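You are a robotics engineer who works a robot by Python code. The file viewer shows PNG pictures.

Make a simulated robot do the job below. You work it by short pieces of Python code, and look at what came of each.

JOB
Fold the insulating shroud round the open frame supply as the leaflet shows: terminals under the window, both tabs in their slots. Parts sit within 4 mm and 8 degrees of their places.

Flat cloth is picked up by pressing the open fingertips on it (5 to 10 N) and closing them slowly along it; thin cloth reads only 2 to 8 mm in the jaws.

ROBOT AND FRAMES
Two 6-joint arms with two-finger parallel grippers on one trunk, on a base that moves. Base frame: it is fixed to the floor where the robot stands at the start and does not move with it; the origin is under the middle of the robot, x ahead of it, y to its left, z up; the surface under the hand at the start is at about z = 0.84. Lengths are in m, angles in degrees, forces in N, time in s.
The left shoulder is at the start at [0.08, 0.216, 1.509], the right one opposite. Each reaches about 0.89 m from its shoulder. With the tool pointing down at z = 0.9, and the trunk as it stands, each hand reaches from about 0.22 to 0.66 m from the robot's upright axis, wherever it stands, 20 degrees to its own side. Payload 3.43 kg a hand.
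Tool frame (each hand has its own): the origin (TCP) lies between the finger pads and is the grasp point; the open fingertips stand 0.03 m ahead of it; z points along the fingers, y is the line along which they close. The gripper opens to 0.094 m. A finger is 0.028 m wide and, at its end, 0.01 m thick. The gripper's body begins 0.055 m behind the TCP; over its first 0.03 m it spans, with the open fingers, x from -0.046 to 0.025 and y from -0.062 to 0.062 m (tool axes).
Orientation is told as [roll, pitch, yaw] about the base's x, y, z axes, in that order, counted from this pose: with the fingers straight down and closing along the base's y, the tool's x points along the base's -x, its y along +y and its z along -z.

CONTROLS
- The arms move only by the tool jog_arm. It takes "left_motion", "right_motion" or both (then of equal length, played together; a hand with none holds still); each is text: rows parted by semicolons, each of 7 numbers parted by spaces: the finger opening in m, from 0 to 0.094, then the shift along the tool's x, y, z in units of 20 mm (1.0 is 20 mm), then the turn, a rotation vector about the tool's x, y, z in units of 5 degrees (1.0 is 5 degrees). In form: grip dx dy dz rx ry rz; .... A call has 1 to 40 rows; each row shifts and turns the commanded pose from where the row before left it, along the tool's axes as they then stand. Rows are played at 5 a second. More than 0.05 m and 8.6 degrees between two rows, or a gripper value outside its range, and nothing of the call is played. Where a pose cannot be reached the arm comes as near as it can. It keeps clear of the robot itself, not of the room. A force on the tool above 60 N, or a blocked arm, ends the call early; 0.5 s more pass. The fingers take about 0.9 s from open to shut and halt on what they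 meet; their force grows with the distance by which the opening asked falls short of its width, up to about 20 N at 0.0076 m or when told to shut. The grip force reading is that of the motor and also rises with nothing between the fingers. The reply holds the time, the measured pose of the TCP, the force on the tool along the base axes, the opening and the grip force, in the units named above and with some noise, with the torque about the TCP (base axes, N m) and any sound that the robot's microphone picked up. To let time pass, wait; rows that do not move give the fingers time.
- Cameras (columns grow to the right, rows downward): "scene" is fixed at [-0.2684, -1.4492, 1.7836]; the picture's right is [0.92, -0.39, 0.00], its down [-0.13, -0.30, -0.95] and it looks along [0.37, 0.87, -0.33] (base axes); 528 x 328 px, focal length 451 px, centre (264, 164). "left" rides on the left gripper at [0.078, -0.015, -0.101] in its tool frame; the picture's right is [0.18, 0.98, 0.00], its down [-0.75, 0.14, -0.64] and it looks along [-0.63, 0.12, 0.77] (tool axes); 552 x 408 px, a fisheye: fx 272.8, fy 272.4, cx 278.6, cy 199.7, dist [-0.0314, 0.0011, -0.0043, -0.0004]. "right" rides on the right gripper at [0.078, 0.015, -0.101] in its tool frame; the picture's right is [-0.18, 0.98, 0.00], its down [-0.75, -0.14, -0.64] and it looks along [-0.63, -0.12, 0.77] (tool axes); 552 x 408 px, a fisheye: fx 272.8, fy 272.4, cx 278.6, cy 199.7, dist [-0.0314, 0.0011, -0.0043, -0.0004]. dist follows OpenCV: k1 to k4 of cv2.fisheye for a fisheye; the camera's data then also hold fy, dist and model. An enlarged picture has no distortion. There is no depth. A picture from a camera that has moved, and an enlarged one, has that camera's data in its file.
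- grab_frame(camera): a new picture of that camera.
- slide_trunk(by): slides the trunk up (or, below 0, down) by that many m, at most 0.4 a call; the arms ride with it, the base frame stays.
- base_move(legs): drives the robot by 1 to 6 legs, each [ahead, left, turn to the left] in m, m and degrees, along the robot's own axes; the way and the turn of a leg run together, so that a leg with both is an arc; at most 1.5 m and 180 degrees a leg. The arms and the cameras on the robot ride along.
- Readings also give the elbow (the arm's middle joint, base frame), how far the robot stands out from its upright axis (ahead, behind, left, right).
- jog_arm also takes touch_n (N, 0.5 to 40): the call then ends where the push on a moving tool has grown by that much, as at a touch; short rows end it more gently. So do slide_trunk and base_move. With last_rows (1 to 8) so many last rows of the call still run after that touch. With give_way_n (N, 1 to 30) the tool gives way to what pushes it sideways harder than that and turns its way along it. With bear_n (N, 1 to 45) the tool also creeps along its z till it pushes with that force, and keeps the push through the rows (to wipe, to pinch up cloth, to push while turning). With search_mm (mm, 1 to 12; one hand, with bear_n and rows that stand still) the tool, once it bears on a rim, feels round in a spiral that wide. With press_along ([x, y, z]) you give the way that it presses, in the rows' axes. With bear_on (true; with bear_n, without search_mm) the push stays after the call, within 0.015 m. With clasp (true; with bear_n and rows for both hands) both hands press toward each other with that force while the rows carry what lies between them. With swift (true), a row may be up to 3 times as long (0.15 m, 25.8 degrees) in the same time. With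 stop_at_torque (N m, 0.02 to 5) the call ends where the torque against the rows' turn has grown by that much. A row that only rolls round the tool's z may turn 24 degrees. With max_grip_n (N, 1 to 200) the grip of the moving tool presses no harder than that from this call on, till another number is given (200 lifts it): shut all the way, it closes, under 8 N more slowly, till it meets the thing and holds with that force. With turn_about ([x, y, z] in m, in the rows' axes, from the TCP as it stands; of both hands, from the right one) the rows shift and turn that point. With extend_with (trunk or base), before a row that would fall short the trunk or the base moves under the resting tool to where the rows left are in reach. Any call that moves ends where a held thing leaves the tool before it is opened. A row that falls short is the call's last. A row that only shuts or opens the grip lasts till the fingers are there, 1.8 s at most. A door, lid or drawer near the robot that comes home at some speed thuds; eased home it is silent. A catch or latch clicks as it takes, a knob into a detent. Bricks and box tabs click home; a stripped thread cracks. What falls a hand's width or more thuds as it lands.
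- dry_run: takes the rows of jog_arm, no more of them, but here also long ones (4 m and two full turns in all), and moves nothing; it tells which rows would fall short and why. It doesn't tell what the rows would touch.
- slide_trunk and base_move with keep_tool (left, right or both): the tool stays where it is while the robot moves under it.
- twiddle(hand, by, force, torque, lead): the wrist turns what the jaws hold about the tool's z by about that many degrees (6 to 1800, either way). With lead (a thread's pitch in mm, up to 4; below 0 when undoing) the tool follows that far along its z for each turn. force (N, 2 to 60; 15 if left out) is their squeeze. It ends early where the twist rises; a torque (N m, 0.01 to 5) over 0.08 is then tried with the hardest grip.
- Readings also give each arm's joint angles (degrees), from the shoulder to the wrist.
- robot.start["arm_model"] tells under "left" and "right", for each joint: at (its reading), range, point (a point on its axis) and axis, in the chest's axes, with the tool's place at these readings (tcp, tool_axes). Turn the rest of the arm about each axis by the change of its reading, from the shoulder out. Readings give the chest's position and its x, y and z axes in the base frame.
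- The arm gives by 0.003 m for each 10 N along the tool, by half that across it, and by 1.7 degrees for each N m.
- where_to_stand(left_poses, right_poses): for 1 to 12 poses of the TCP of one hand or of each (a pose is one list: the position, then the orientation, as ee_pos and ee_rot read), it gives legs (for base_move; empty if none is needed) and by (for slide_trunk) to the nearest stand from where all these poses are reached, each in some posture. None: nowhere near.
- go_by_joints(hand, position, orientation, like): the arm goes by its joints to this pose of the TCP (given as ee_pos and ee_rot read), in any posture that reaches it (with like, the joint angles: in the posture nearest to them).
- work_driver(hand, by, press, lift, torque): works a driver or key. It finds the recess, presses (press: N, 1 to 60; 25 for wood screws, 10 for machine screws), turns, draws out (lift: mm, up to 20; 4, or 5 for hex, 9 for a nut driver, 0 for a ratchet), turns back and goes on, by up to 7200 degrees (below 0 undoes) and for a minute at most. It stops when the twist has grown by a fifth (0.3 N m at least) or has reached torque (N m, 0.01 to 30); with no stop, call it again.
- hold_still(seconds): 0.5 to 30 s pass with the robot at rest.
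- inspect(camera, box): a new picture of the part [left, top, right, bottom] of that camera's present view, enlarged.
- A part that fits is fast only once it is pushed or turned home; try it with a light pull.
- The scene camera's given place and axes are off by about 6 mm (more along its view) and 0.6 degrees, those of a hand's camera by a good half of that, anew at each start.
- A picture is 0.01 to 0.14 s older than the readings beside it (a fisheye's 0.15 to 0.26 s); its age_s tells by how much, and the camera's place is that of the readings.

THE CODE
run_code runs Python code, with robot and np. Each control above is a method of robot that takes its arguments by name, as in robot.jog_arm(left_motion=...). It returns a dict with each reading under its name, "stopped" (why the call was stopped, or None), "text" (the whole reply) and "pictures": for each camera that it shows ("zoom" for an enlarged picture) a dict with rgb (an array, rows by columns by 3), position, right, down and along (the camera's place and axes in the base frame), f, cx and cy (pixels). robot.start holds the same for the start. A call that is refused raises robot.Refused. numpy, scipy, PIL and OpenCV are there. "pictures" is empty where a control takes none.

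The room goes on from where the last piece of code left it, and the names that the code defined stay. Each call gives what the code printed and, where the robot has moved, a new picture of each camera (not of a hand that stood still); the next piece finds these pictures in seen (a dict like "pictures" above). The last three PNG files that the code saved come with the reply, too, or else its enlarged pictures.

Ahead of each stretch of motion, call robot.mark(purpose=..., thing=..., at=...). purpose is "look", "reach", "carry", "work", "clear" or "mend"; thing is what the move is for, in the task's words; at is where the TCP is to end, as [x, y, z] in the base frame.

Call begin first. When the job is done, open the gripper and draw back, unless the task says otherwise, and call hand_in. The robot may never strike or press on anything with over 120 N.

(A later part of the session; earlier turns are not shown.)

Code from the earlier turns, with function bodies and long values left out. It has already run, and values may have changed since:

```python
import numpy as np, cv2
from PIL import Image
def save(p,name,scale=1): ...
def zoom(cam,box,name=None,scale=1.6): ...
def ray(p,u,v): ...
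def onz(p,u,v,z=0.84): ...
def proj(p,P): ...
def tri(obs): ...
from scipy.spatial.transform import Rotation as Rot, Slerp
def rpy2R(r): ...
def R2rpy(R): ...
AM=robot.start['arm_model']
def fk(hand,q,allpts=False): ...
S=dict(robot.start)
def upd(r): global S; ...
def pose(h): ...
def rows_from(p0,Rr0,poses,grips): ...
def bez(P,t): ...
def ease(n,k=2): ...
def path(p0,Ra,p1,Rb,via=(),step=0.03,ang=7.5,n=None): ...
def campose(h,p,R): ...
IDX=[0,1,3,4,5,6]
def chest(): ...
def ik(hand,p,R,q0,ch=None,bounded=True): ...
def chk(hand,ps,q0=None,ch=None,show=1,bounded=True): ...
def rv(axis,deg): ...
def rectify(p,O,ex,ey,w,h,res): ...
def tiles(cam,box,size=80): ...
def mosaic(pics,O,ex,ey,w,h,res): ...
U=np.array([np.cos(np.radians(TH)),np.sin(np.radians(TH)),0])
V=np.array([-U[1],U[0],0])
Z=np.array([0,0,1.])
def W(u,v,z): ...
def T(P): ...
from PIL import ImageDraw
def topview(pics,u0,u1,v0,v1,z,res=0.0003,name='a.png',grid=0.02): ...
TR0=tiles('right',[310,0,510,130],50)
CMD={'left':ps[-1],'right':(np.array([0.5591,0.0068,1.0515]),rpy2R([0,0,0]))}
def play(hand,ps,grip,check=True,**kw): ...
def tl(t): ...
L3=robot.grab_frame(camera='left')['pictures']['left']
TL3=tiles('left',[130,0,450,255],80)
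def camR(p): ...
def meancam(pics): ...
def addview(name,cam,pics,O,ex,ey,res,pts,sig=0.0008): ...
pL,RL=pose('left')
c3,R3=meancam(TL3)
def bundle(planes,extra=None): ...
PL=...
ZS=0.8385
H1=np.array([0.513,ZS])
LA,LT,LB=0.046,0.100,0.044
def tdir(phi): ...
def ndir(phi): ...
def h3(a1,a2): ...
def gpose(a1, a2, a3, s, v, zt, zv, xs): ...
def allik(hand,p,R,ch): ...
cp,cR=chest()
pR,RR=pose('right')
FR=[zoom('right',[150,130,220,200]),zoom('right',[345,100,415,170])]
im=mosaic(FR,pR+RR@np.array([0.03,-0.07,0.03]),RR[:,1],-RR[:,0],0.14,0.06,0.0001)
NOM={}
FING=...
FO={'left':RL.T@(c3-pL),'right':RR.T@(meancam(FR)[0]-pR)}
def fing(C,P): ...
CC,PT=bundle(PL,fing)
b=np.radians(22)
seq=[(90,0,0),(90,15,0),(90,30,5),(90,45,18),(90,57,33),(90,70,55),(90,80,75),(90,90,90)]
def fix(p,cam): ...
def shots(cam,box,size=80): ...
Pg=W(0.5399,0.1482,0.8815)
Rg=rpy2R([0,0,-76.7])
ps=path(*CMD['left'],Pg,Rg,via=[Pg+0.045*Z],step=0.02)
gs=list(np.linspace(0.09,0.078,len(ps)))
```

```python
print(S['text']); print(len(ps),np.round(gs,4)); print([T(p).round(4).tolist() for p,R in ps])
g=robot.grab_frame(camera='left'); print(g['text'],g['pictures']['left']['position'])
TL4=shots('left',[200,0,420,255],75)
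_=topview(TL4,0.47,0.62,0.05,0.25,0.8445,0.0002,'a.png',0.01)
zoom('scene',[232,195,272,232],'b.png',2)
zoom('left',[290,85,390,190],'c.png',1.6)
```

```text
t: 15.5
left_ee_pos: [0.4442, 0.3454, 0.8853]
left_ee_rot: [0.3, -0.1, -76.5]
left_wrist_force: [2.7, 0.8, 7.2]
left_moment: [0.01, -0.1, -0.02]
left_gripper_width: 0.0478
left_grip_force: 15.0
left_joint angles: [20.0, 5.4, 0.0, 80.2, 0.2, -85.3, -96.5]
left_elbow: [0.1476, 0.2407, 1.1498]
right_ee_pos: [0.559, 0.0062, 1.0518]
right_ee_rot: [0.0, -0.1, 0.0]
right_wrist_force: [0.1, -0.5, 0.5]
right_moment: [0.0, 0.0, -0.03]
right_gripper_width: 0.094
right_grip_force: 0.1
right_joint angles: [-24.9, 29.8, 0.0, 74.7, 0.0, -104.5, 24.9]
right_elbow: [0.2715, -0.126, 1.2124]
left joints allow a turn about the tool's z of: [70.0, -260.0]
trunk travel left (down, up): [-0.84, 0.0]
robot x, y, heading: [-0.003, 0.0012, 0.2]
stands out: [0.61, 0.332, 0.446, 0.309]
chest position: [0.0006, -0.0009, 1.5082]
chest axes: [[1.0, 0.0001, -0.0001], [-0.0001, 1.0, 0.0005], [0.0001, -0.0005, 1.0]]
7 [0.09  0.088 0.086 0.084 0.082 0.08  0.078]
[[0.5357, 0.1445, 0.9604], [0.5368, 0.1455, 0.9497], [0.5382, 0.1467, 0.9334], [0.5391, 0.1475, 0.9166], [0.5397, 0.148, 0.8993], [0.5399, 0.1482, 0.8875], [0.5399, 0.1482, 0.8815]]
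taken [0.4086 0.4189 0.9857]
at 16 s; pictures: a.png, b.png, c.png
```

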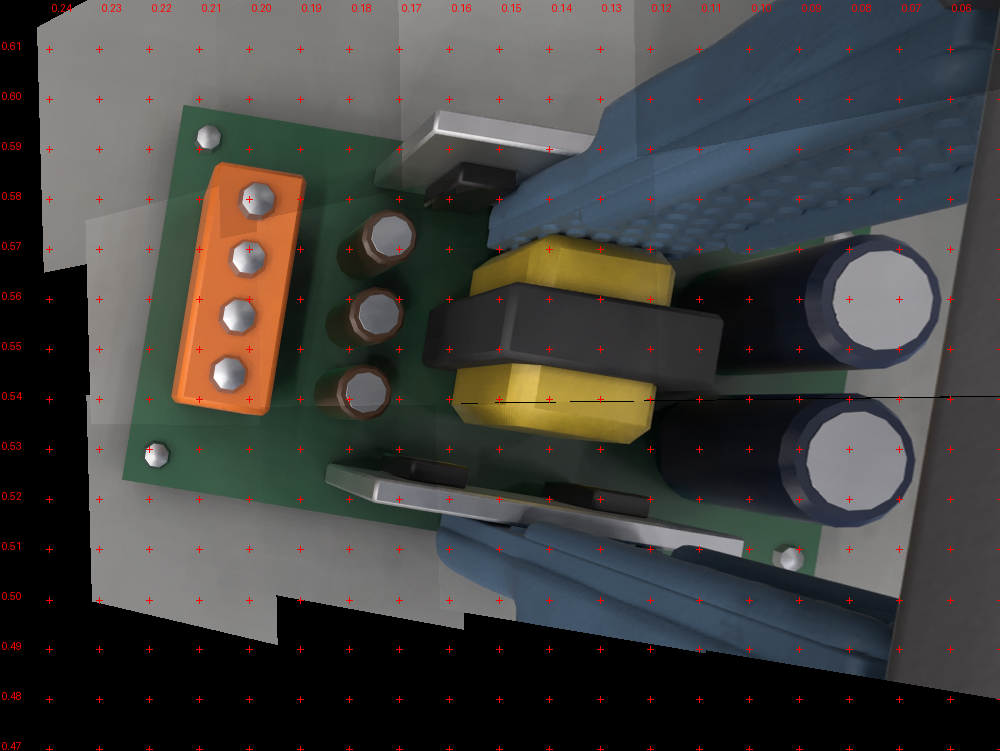

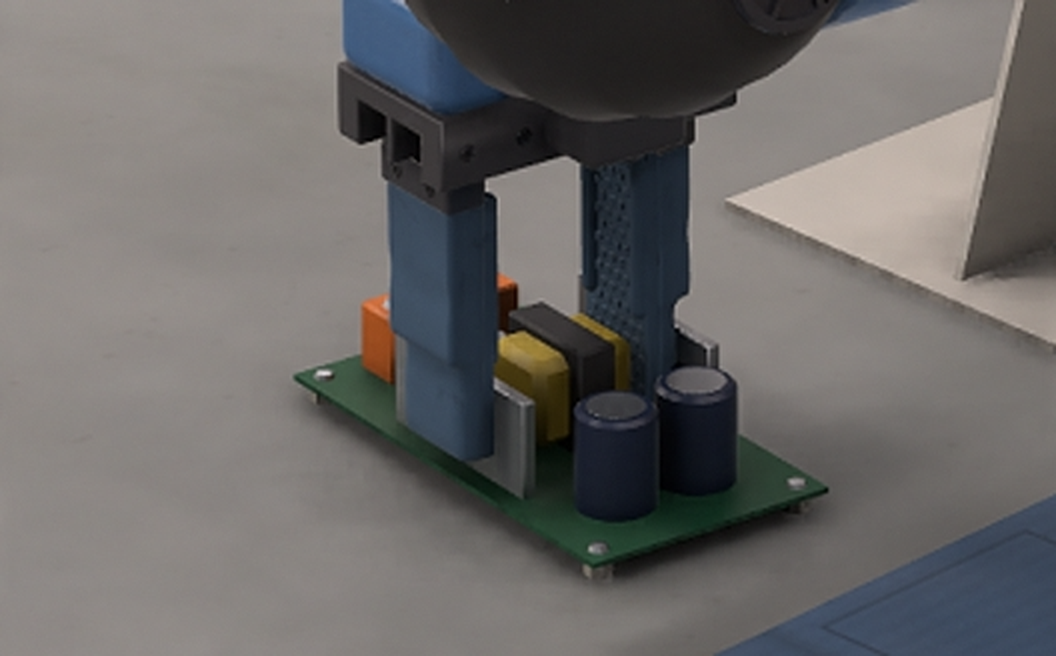

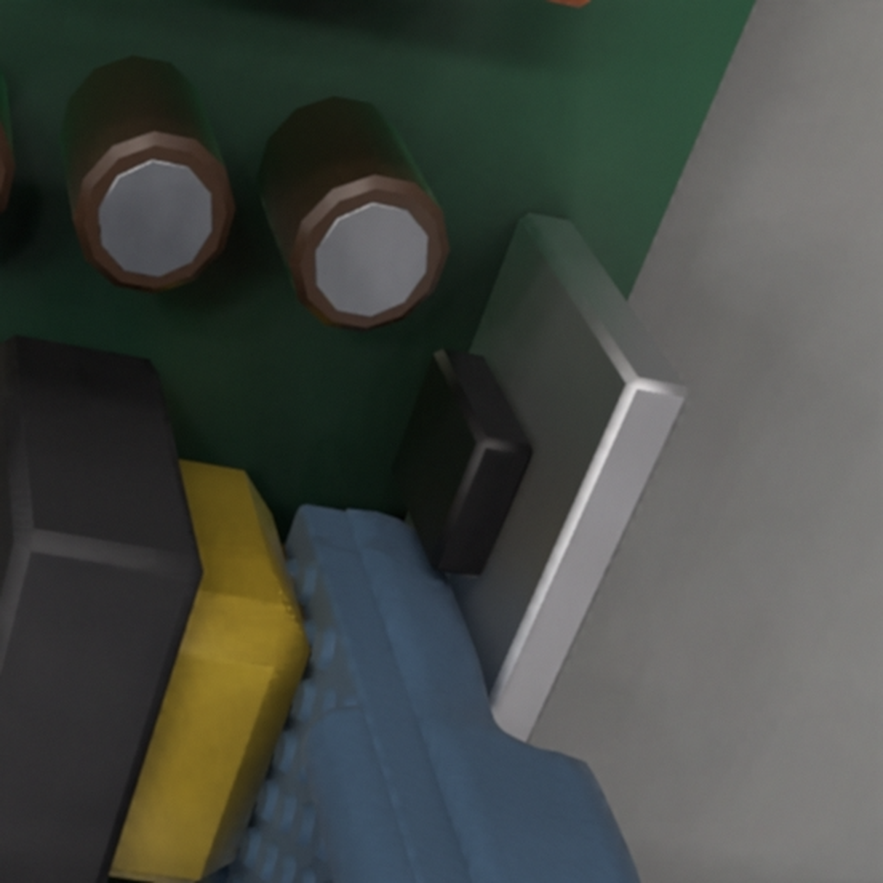

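```python
ZS=0.8388; H1=np.array([0.5135,ZS])
bR=np.radians(35)
def Rpose(a1,a2=0,a3=0,s=0.0415,v=-0.106): return gpose(a1,a2,a3,s,v,-np.cos(bR),np.sin(bR),1)
pg,Rgr=Rpose(0)
for sx in (1,-1): print('tip corner',T(pg+Rgr@np.array([sx*0.014,0,0.03])))
pre=pg-0.04*Rgr[:,2]+0.1*Z
qa=np.array(S['right_joint angles']); qa,_=ik('right',*CMD['right'],qa)
qb,e=ik('right',pre,Rgr,[-17,-20,0,74,124,-53,-48]); print(qb,e)
def jpath(hand,qa,qb,n,ch=None):
    cp,cR=ch or chest(); out=[]
    for t in ease(n):
        P,R=fk(hand,qa+(qb-qa)*t); R=Rot.from_matrix(cR@R).as_matrix(); out.append((cp+cR@P,R))
    return out
pr=jpath('right',qa,qb,20)
for p,R in pr[::2]: print(T(p).round(3),T(R[:,2]).round(2))
Ph=W(0.5568,-0.0478,0.896); Rp=rpy2R([0,0,-67.3])
p0,Ra=CMD['left']
pl=path(p0,Ra,Ph,Rp,via=[p0+0.045*Z,Ph+0.03*Z],n=20)
print(len(pl),[T(p).round(3).tolist() for p,R in pl[::2]])
print(robot.dry_run(left_motion=rows_from(*CMD['left'],pl,[0]*20),right_motion=rows_from(*CMD['right'],pr,[0.04]*20))['text'])
p=zoom('scene',[60,60,300,328]); I=Image.fromarray(p['rgb']).resize((1584,984),Image.LANCZOS); D=ImageDraw.Draw(I)
pts=[x+cp-0.1*Z for x in fk('right',qb,True)[2]]+[pre-0.1*Z]
D.line([tuple(x) for x in proj(p,np.array(pts))*3],fill=(255,0,0),width=2); I.save('a.png')
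```

```text
tip corner [ 0.318  -0.0945  0.8388]
tip corner [ 0.334  -0.1175  0.8388]
[ -5.9916 -24.0256   0.      76.3329 115.7532 -60.6094 -44.5574] 4.513850648410267e-13
[ 0.513 -0.205  1.043] [-0.    0.04 -1.  ]
[ 0.486 -0.184  1.004] [-0.02  0.22 -0.98]
[ 0.45  -0.157  0.97 ] [-0.02  0.43 -0.9 ]
[ 0.416 -0.133  0.949] [ 0.01  0.62 -0.78]
[ 0.386 -0.113  0.939] [ 0.08  0.78 -0.63]
[ 0.36  -0.1    0.937] [ 0.19  0.87 -0.46]
[ 0.337 -0.098  0.94 ] [ 0.33  0.9  -0.29]
[ 0.317 -0.105  0.943] [ 0.5   0.85 -0.15]
[ 0.295 -0.122  0.944] [ 0.67  0.74 -0.05]
[ 0.274 -0.142  0.94 ] [ 0.8   0.61 -0.  ]
20 [[0.54, 0.148, 0.884], [0.54, 0.141, 0.895], [0.542, 0.123, 0.905], [0.544, 0.097, 0.912], [0.547, 0.066, 0.916], [0.55, 0.034, 0.917], [0.552, 0.003, 0.916], [0.555, -0.023, 0.911], [0.556, -0.041, 0.905], [0.557, -0.048, 0.898]]
every row is in reach
at 16 s; pictures: scene, a.png
```

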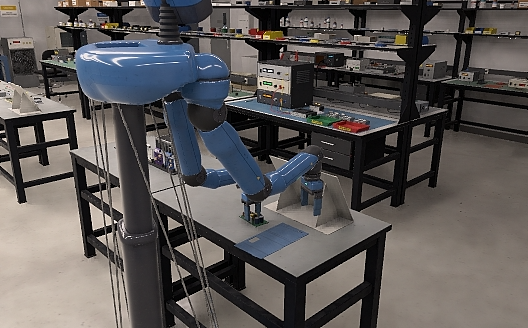

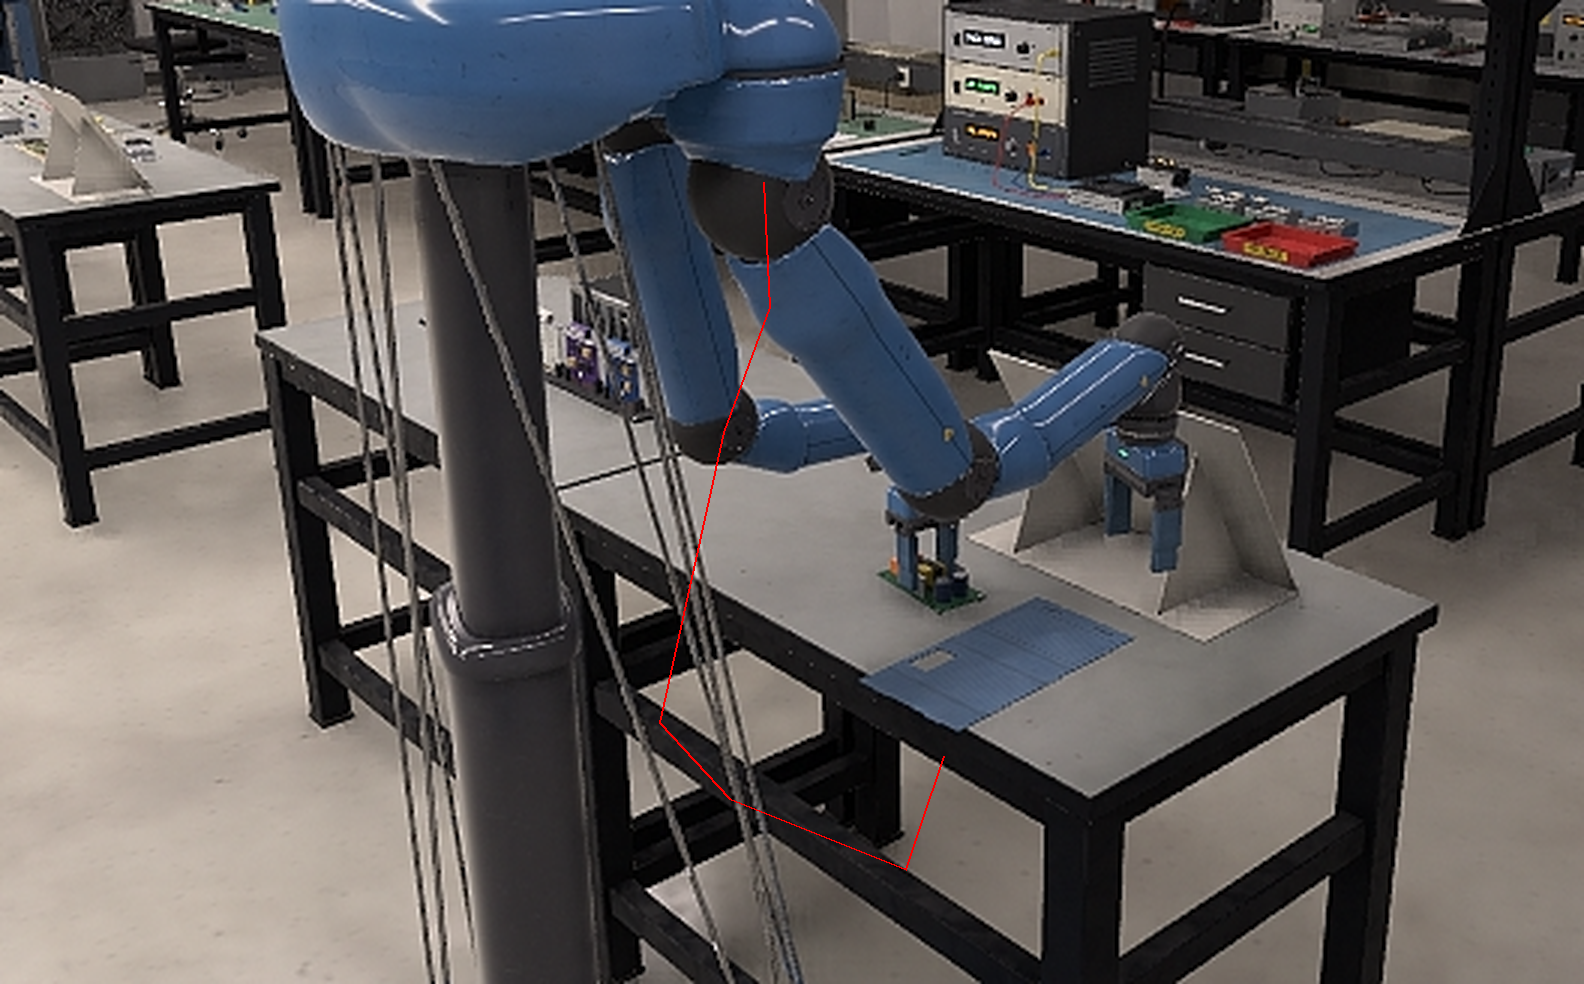

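```python
def report(r,hand,tgt):
    p,R=pose(hand)
    print('t',r['t'],hand,'uvz',T(p),'err uvz mm',(T(p-tgt[0])*1000).round(1),'deg',T(np.degrees(Rot.from_matrix(R@tgt[1].T).as_rotvec())).round(1),
          'F',T(np.array(r[hand+'_wrist_force'])).round(1),'M',T(np.array(r[hand+'_moment'])).round(3),'w',r[hand+'_gripper_width'],r[hand+'_grip_force'],'q',np.array(r[hand+'_joint angles'])[IDX].round())
def extra(r):
    print('stopped',r['stopped'],'chest',r['chest position'])
    for l in r['text'].split('\n'):
        if not l.startswith(('t:','left_','right_','left joints','right joints','trunk','robot x','stands','chest')) or 'mean' in l: print('  >',l)
def go(L=None,R=None,gl=None,gr=None,**kw):
    mv={}
    for h,ps,g in (('left',L,gl),('right',R,gr)):
        if ps: mv[h+'_motion']=rows_from(*CMD[h],ps,list(g) if np.ndim(g) else [g]*len(ps))
    d=robot.dry_run(**mv)['text']
    if 'every row is in reach' not in d: print('NOT PLAYED:',d); return None
    r=upd(robot.jog_arm(**mv,**kw))
    for h,ps in (('left',L),('right',R)):
        if ps:
            report(r,h,ps[-1]); CMD[h]=ps[-1] if not r['stopped'] else pose(h)
    extra(r); return r
robot.mark(purpose='carry',thing='open frame supply',at=W(0.5568,-0.0478,0.887).tolist())
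go(pl,pr,0.0,0.04)
TL5=shots('left',[150,0,450,255],75)
_=topview(TL5,0.49,0.64,-0.14,0.06,0.8398,0.0002,'a.png',0.01)
```

```text
t 20.0 left uvz [ 0.556  -0.0485  0.8961] err uvz mm [-0.8 -0.7  0.1] deg [-0.1 -0.1 -0.1] F [ 0.2 -0.7 -2. ] M [-0.022 -0.002  0.   ] w 0.0478 15.0 q [ -6.  17.  67.   0. -83. -62.]
t 20.0 right uvz [ 0.2685 -0.1461  0.9373] err uvz mm [-0.2  0.  -1.5] deg [-0.1  0.  -0. ] F [0.5 0.3 0. ] M [-0.009  0.004 -0.01 ] w 0.0403 0.1 q [ -6. -24.  76. 115. -61. -45.]
stopped None chest [0.0002, -0.0007, 1.5081]
at 20 s; pictures: scene, right, left, a.png
```

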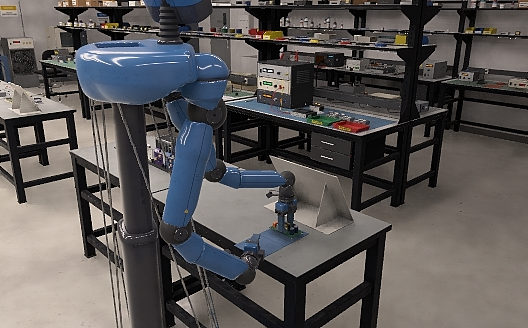

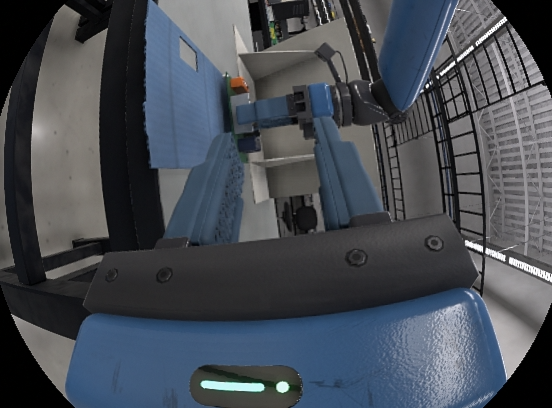

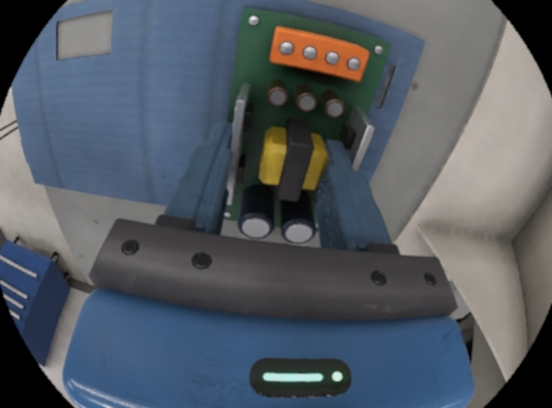

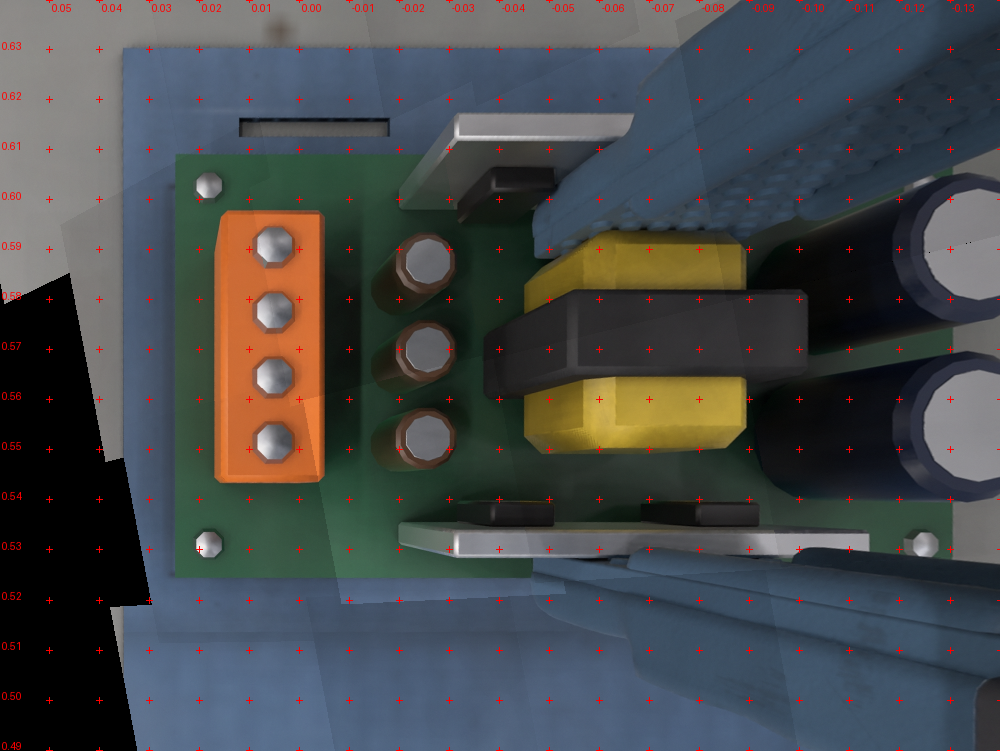

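```python
TR1=tiles('right',[135,0,260,180],60)
p0,Ra=CMD['left']
ps=[(p0+0.0005*V-d*Z,Ra) for d in (0.003,0.0055,0.007,0.008,0.009,0.0097)]
go(ps,None,0.0,touch_n=4)
TL6=shots('left',[150,0,450,255],75)
_=topview(TL6,0.49,0.64,-0.14,0.06,0.8398,0.0002,'a.png',0.01)
zoom('right',[210,60,290,165],'b.png',1.6)
_=topview([fix(p,'right') for p in TR1],0.30,0.52,-0.14,0.06,0.8398,0.00025,'c.png',0.01)
```

```text
t 21.3 left uvz [ 0.5567 -0.0473  0.8877] err uvz mm [-0.1  0.   1.4] deg [-0.1 -0.1 -0.1] F [-0.4 -0.1  0.2] M [0.082 0.041 0.   ] w 0.0478 14.6 q [ -6.  17.  64.   0. -82. -62.]
stopped None chest [0.0001, -0.0007, 1.5082]
at 21 s; pictures: scene, left, a.png, b.png, c.png
```

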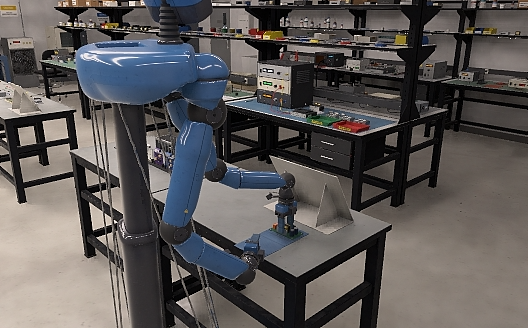

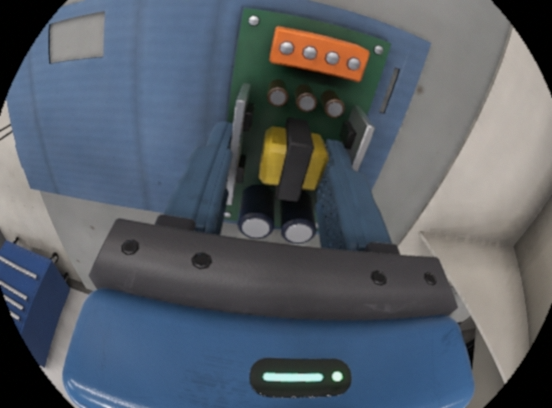

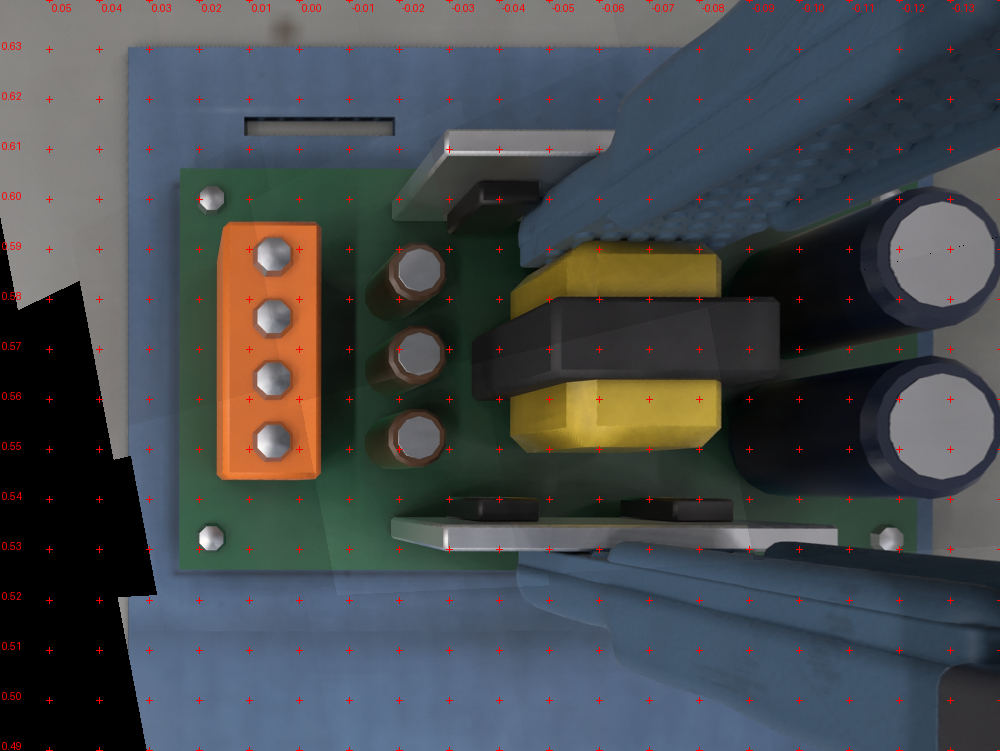

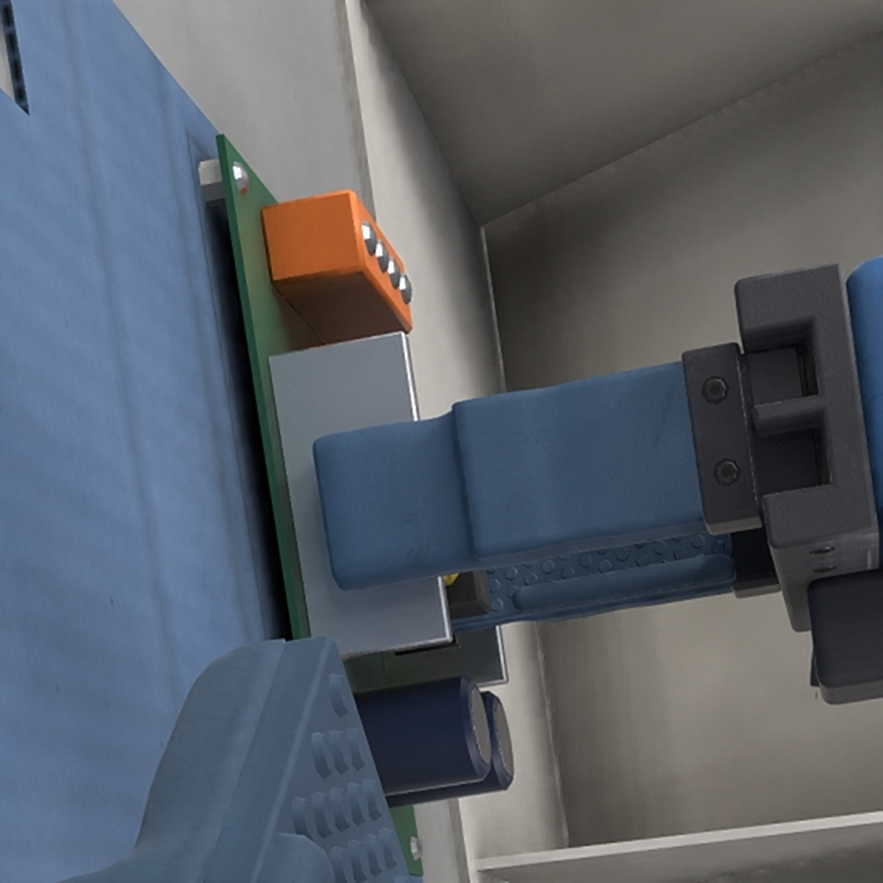

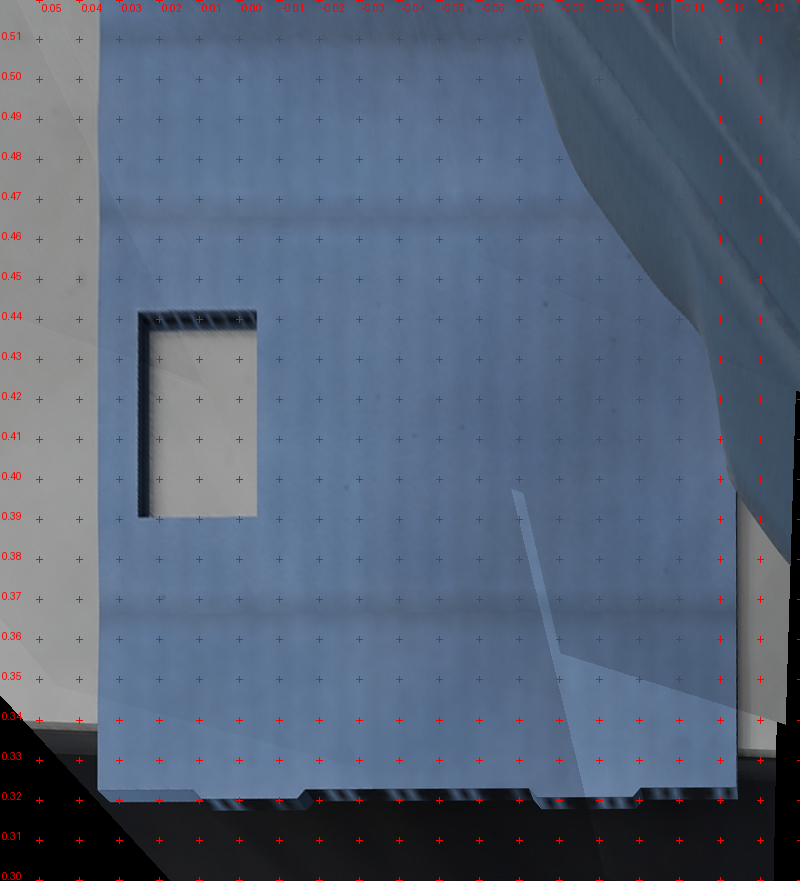

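```python
p0,Ra=CMD['left']
robot.mark(purpose='clear',thing='open frame supply',at=W(0.56,0.06,1.06).tolist())
go([(p0,Ra)],None,0.0512)
if S['left_grip_force']<2:
    go([(p0+d*Z,Ra) for d in (0.002,0.005)],None,0.0512)
zoom('right',[210,60,290,165],'b.png',1.6)
zoom('left',[200,40,400,220],'a.png',1.6)
```

```text
t 22.0 left uvz [ 0.5559 -0.0458  0.8847] err uvz mm [-0.9  1.5 -1.6] deg [-0.1 -0.1 -0.1] F [0.8 0.6 0.9] M [ 0.009 -0.004  0.   ] w 0.051 0.1 q [ -6.  17.  64.   0. -81. -62.]
stopped None chest [0.0002, -0.0007, 1.5081]
  > left_mean force: [0.43, -0.08, 0.77]
  > right_mean force: [-0.13, 0.04, 0.06]
t 22.7 left uvz [ 0.5566 -0.0466  0.8918] err uvz mm [-0.2  0.7  0.5] deg [-0.1 -0.1 -0.1] F [-0.5 -0.3 -0.2] M [-0.017 -0.015  0.   ] w 0.0509 0.1 q [ -6.  17.  66.   0. -82. -62.]
stopped None chest [-0.0001, -0.0008, 1.5081]
at 23 s; pictures: scene, left, b.png, a.png
```

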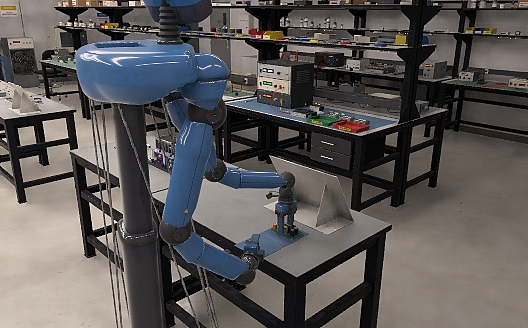

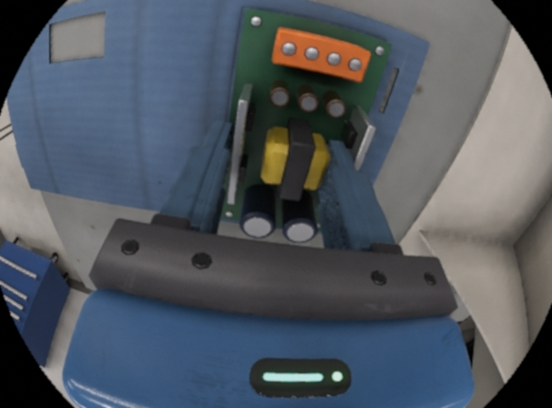

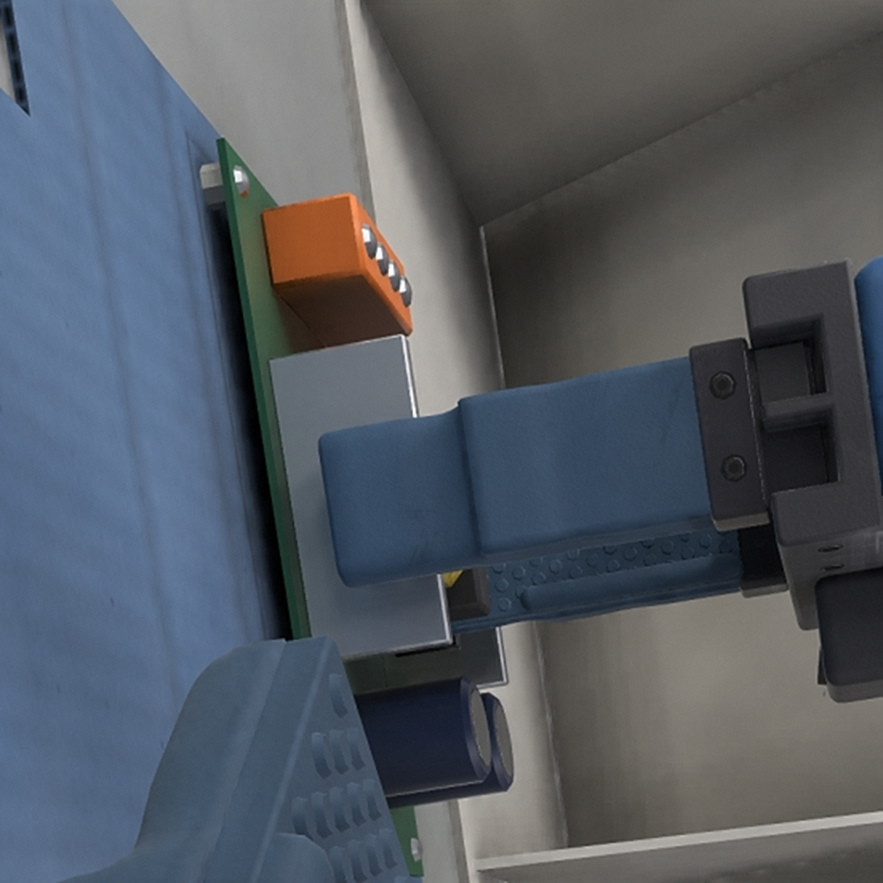

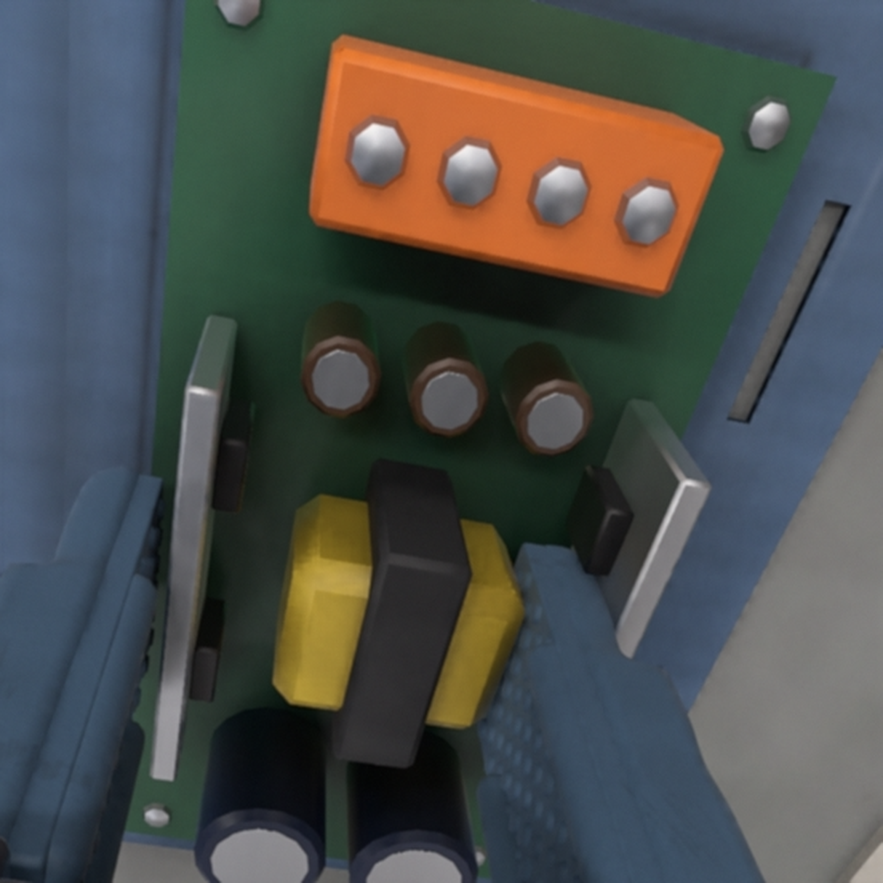

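```python
a=zoom('right',[210,60,290,165]); print(a['age_s'])
g=robot.grab_frame(camera='left')['pictures']['left']; print(T(g['position']),g['age_s'],T(TL6[0]['position']))
r=upd(robot.hold_still(seconds=0.5)); report(r,'left',CMD['left']); report(r,'right',CMD['right']); extra(r)
b=zoom('right',[210,60,290,165],'b.png',1.6)
g=robot.grab_frame(camera='left')['pictures']['left']; print(T(g['position']),g['age_s'])
save(a,'a.png',1.6)
```

```text
0.185
[0.541  0.03   0.9931] 0.237 [0.5425 0.0245 0.9858]
t 23.2 left uvz [ 0.5567 -0.0467  0.8916] err uvz mm [-0.1  0.6  0.3] deg [-0.1 -0.1 -0.1] F [ 0.1 -0.3 -0.2] M [ 0.032  0.051 -0.01 ] w 0.0509 0.1 q [ -6.  17.  66.   0. -82. -62.]
t 23.2 right uvz [ 0.2685 -0.146   0.9374] err uvz mm [-0.1  0.1 -1.4] deg [-0.2 -0.   0.1] F [ 0.2 -0.2 -0.3] M [-0.011  0.026  0.01 ] w 0.0403 0.0 q [ -6. -24.  76. 115. -61. -45.]
stopped None chest [-0.0, -0.0008, 1.5081]
  > left_mean force: [-0.16, 0.08, -0.21]
  > right_mean force: [-0.17, -0.13, -0.08]
[0.5411 0.03   0.9929] 0.248
at 23 s; pictures: scene, b.png, a.png
```

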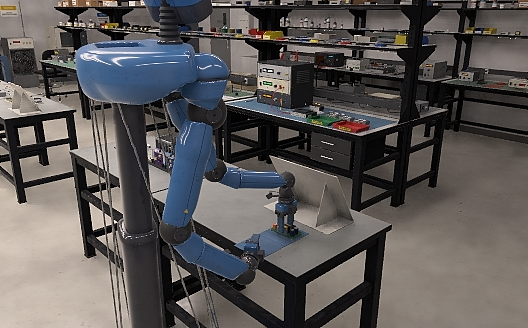

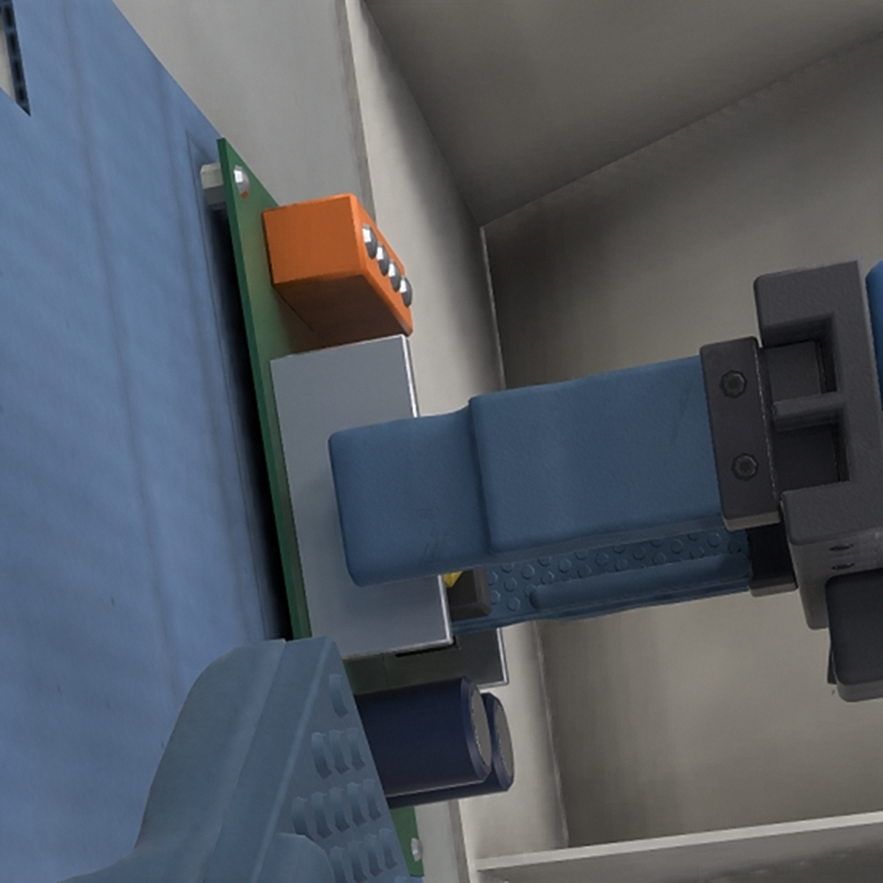

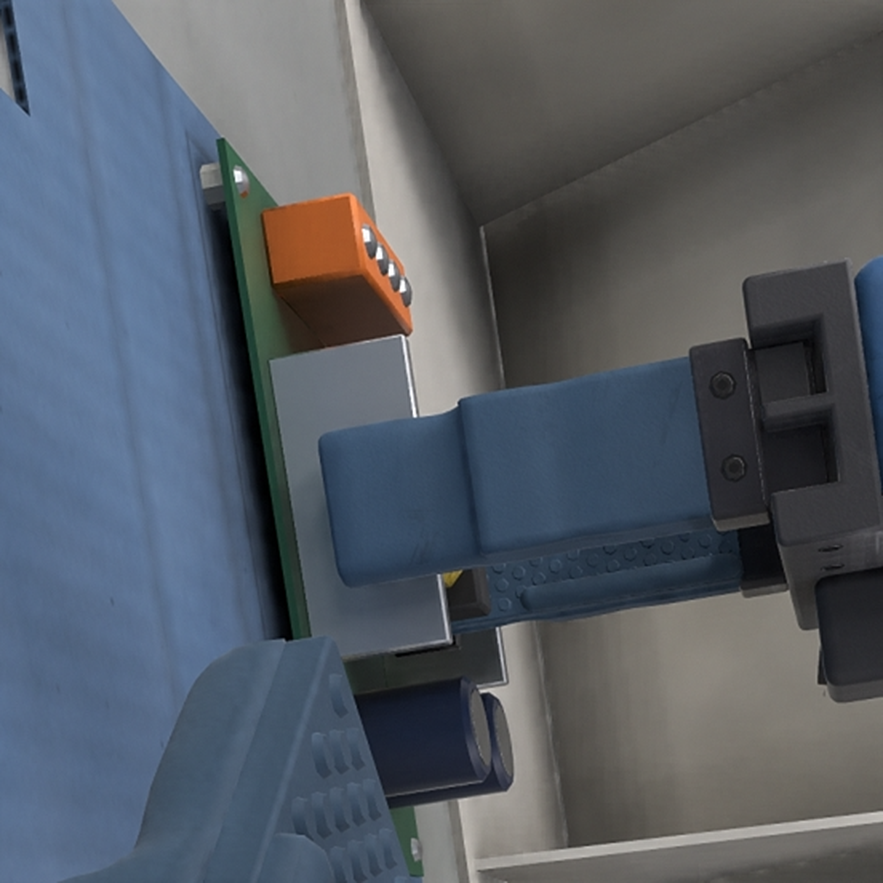

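```python
p0,Ra=CMD['left']
robot.mark(purpose='clear',thing='open frame supply',at=(p0+0.04*Z).tolist())
go([(p0+d*Z,Ra) for d in (0.004,0.009,0.015,0.024,0.034,0.04)],None,0.0512)
robot.mark(purpose='reach',thing='insulating shroud, tab end',at=pg.tolist())
r=upd(robot.slide_trunk(by=-0.099,keep_tool='left')); extra(r)
r=upd(robot.hold_still(seconds=0.5))
CMD['right']=(CMD['right'][0]-0.099*Z,CMD['right'][1])
report(r,'left',CMD['left']); report(r,'right',CMD['right']); extra(r)
TL7=shots('left',[40,0,450,255],75)
_=topview(TL7,0.36,0.64,-0.14,0.06,0.8398,0.0002,'a.png',0.01)
zr=zoom('right',[200,0,380,240],'b.png',1.8)
```

```text
t 24.7 left uvz [ 0.5555 -0.0462  0.9296] err uvz mm [-1.3  1.1 -1.7] deg [-0.1 -0.1 -0.1] F [ 0.   0.3 -1.3] M [-0.012 -0.028  0.   ] w 0.0509 0.1 q [ -6.  16.  75.   0. -90. -62.]
stopped None chest [-0.0001, -0.0008, 1.5081]
stopped None chest [0.0013, -0.0003, 1.4104]
t 27.2 left uvz [ 0.5566 -0.0464  0.9311] err uvz mm [-0.2  0.9 -0.2] deg [-0.1 -0.1 -0.1] F [ 0.7 -0.4  0. ] M [ 0.017  0.015 -0.02 ] w 0.0509 0.1 q [  -6.   17.   91.    0. -108.  -62.]
t 27.2 right uvz [ 0.2688 -0.1469  0.8379] err uvz mm [ 0.2 -0.8 -1.9] deg [-0.1  0.   0.1] F [-0.1 -0.8 -0.1] M [-0.018  0.008 -0.02 ] w 0.0403 0.2 q [ -6. -24.  76. 115. -61. -45.]
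stopped None chest [0.0012, -0.0003, 1.4107]
  > left_mean force: [0.03, -0.07, -0.23]
  > right_mean force: [-0.11, 0.04, -0.55]
at 27 s; pictures: scene, right, left, a.png, b.png
```

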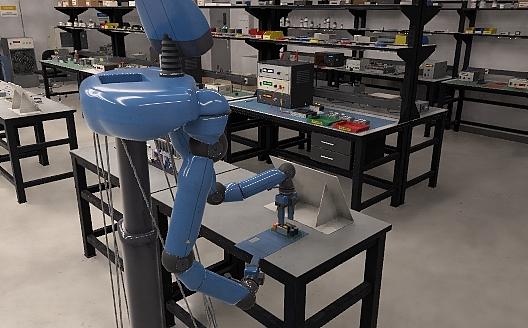

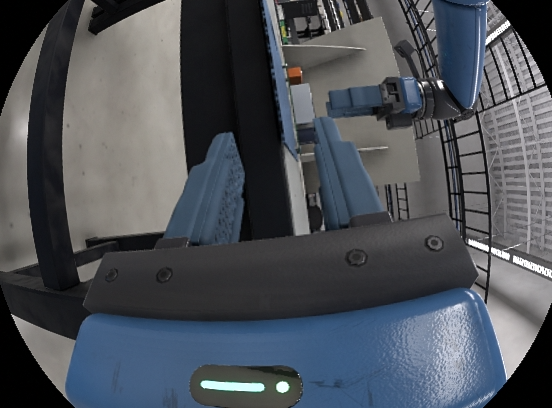

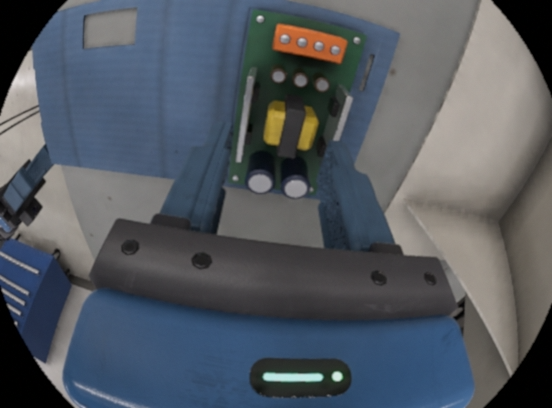

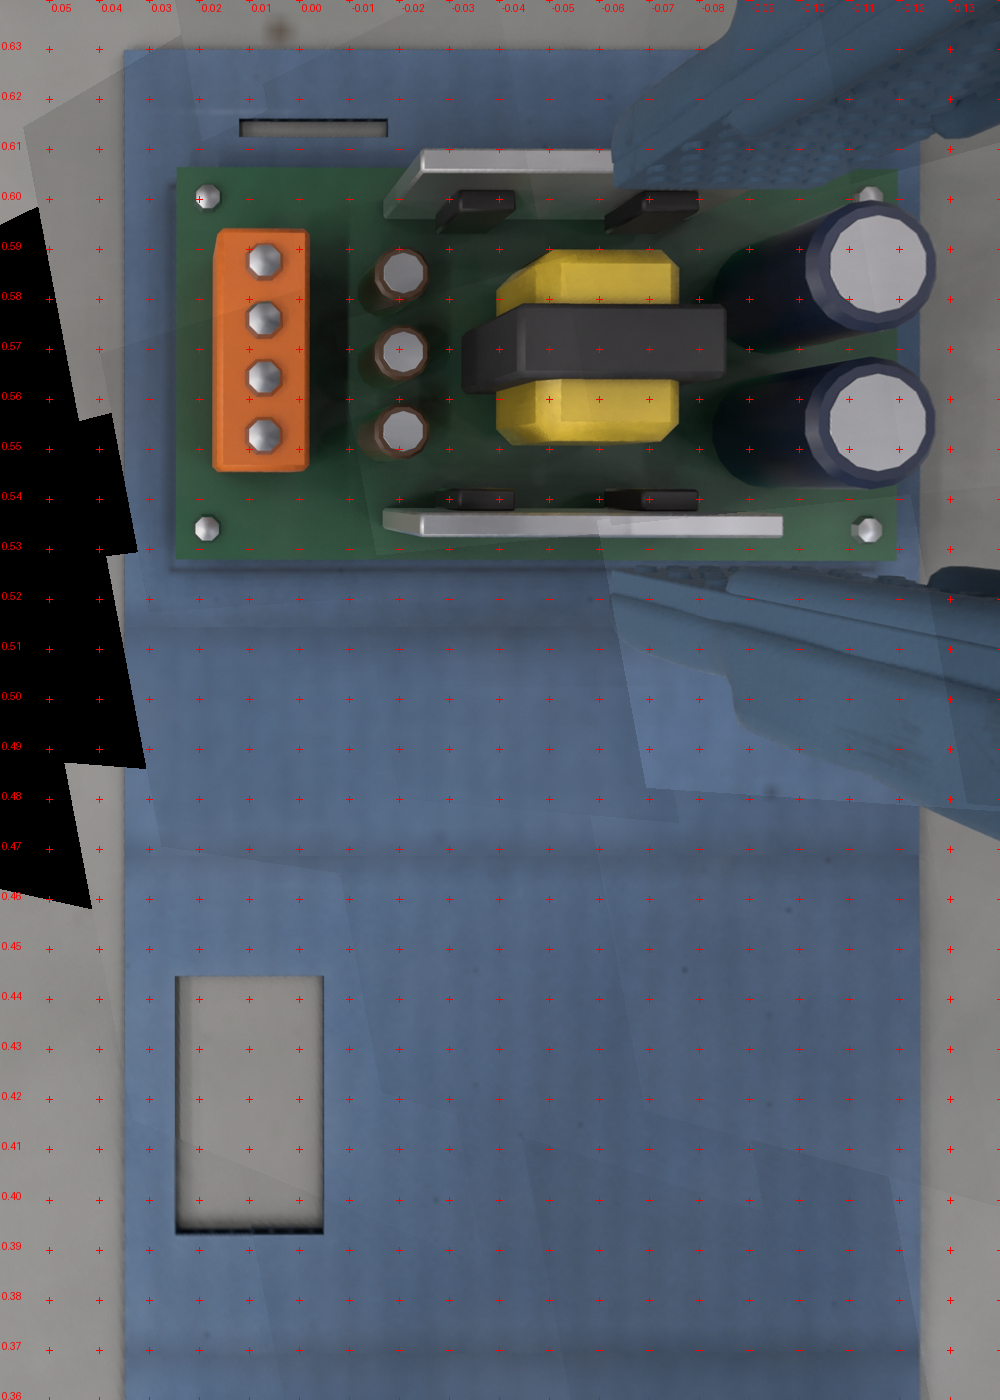

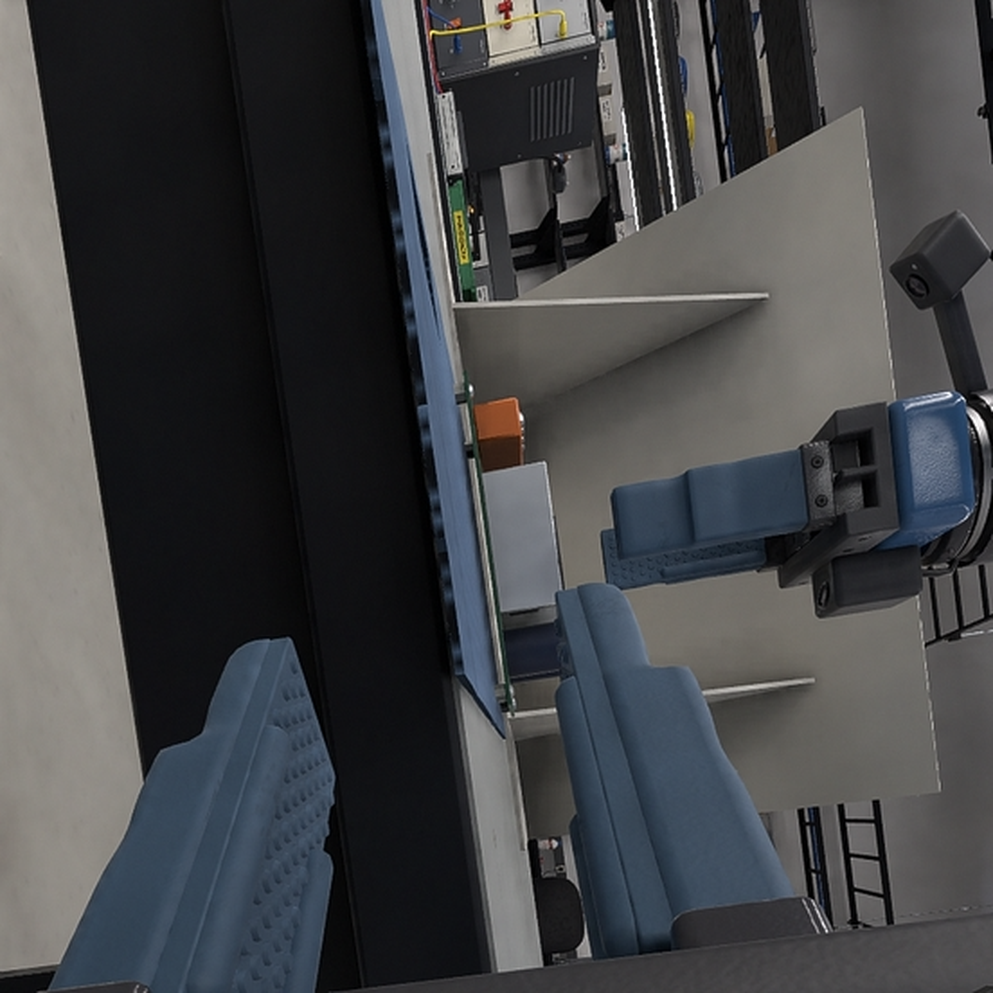

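```python
CMD['right']=(CMD['right'][0]+W(0.0001,-0.0005,-0.0017),CMD['right'][1])
ZS=0.8392; H1=np.array([0.5136,ZS]); LA=0.0458
pg,Rgr=Rpose(0.15)
robot.mark(purpose='reach',thing='insulating shroud, tab end',at=pg.tolist())
ps=path(*CMD['right'],pg,Rgr,step=0.01)
go(None,ps+[ps[-1]],None,0.016,touch_n=4)
zr=zoom('right',[240,100,340,200],'b.png',1.6)
zoom('scene',[240,240,280,275],'a.png',2)
zoom('left',[10,120,80,200],'c.png',1.4)
```

```text
t 30.0 right uvz [ 0.3007 -0.1243  0.8396] err uvz mm [-1.  -1.1 -0.2] deg [0.1 0.2 0.1] F [ 0.   0.  -0.7] M [-0.024  0.021 -0.03 ] w 0.0162 0.1 q [-18. -21.  75. 125. -51. -48.]
stopped stopped in row 8 (right hand): the force on the tool changed by as much as was asked; the commanded pose now lies on the row's line, as far along as the tool got chest [0.001, -0.0003, 1.4107]
  > stopped in row 8 (right hand): the force on the tool changed by as much as was asked; the commanded pose now lies on the row's line, as far along as the tool got
at 30 s; pictures: scene, right, b.png, a.png, c.png
```

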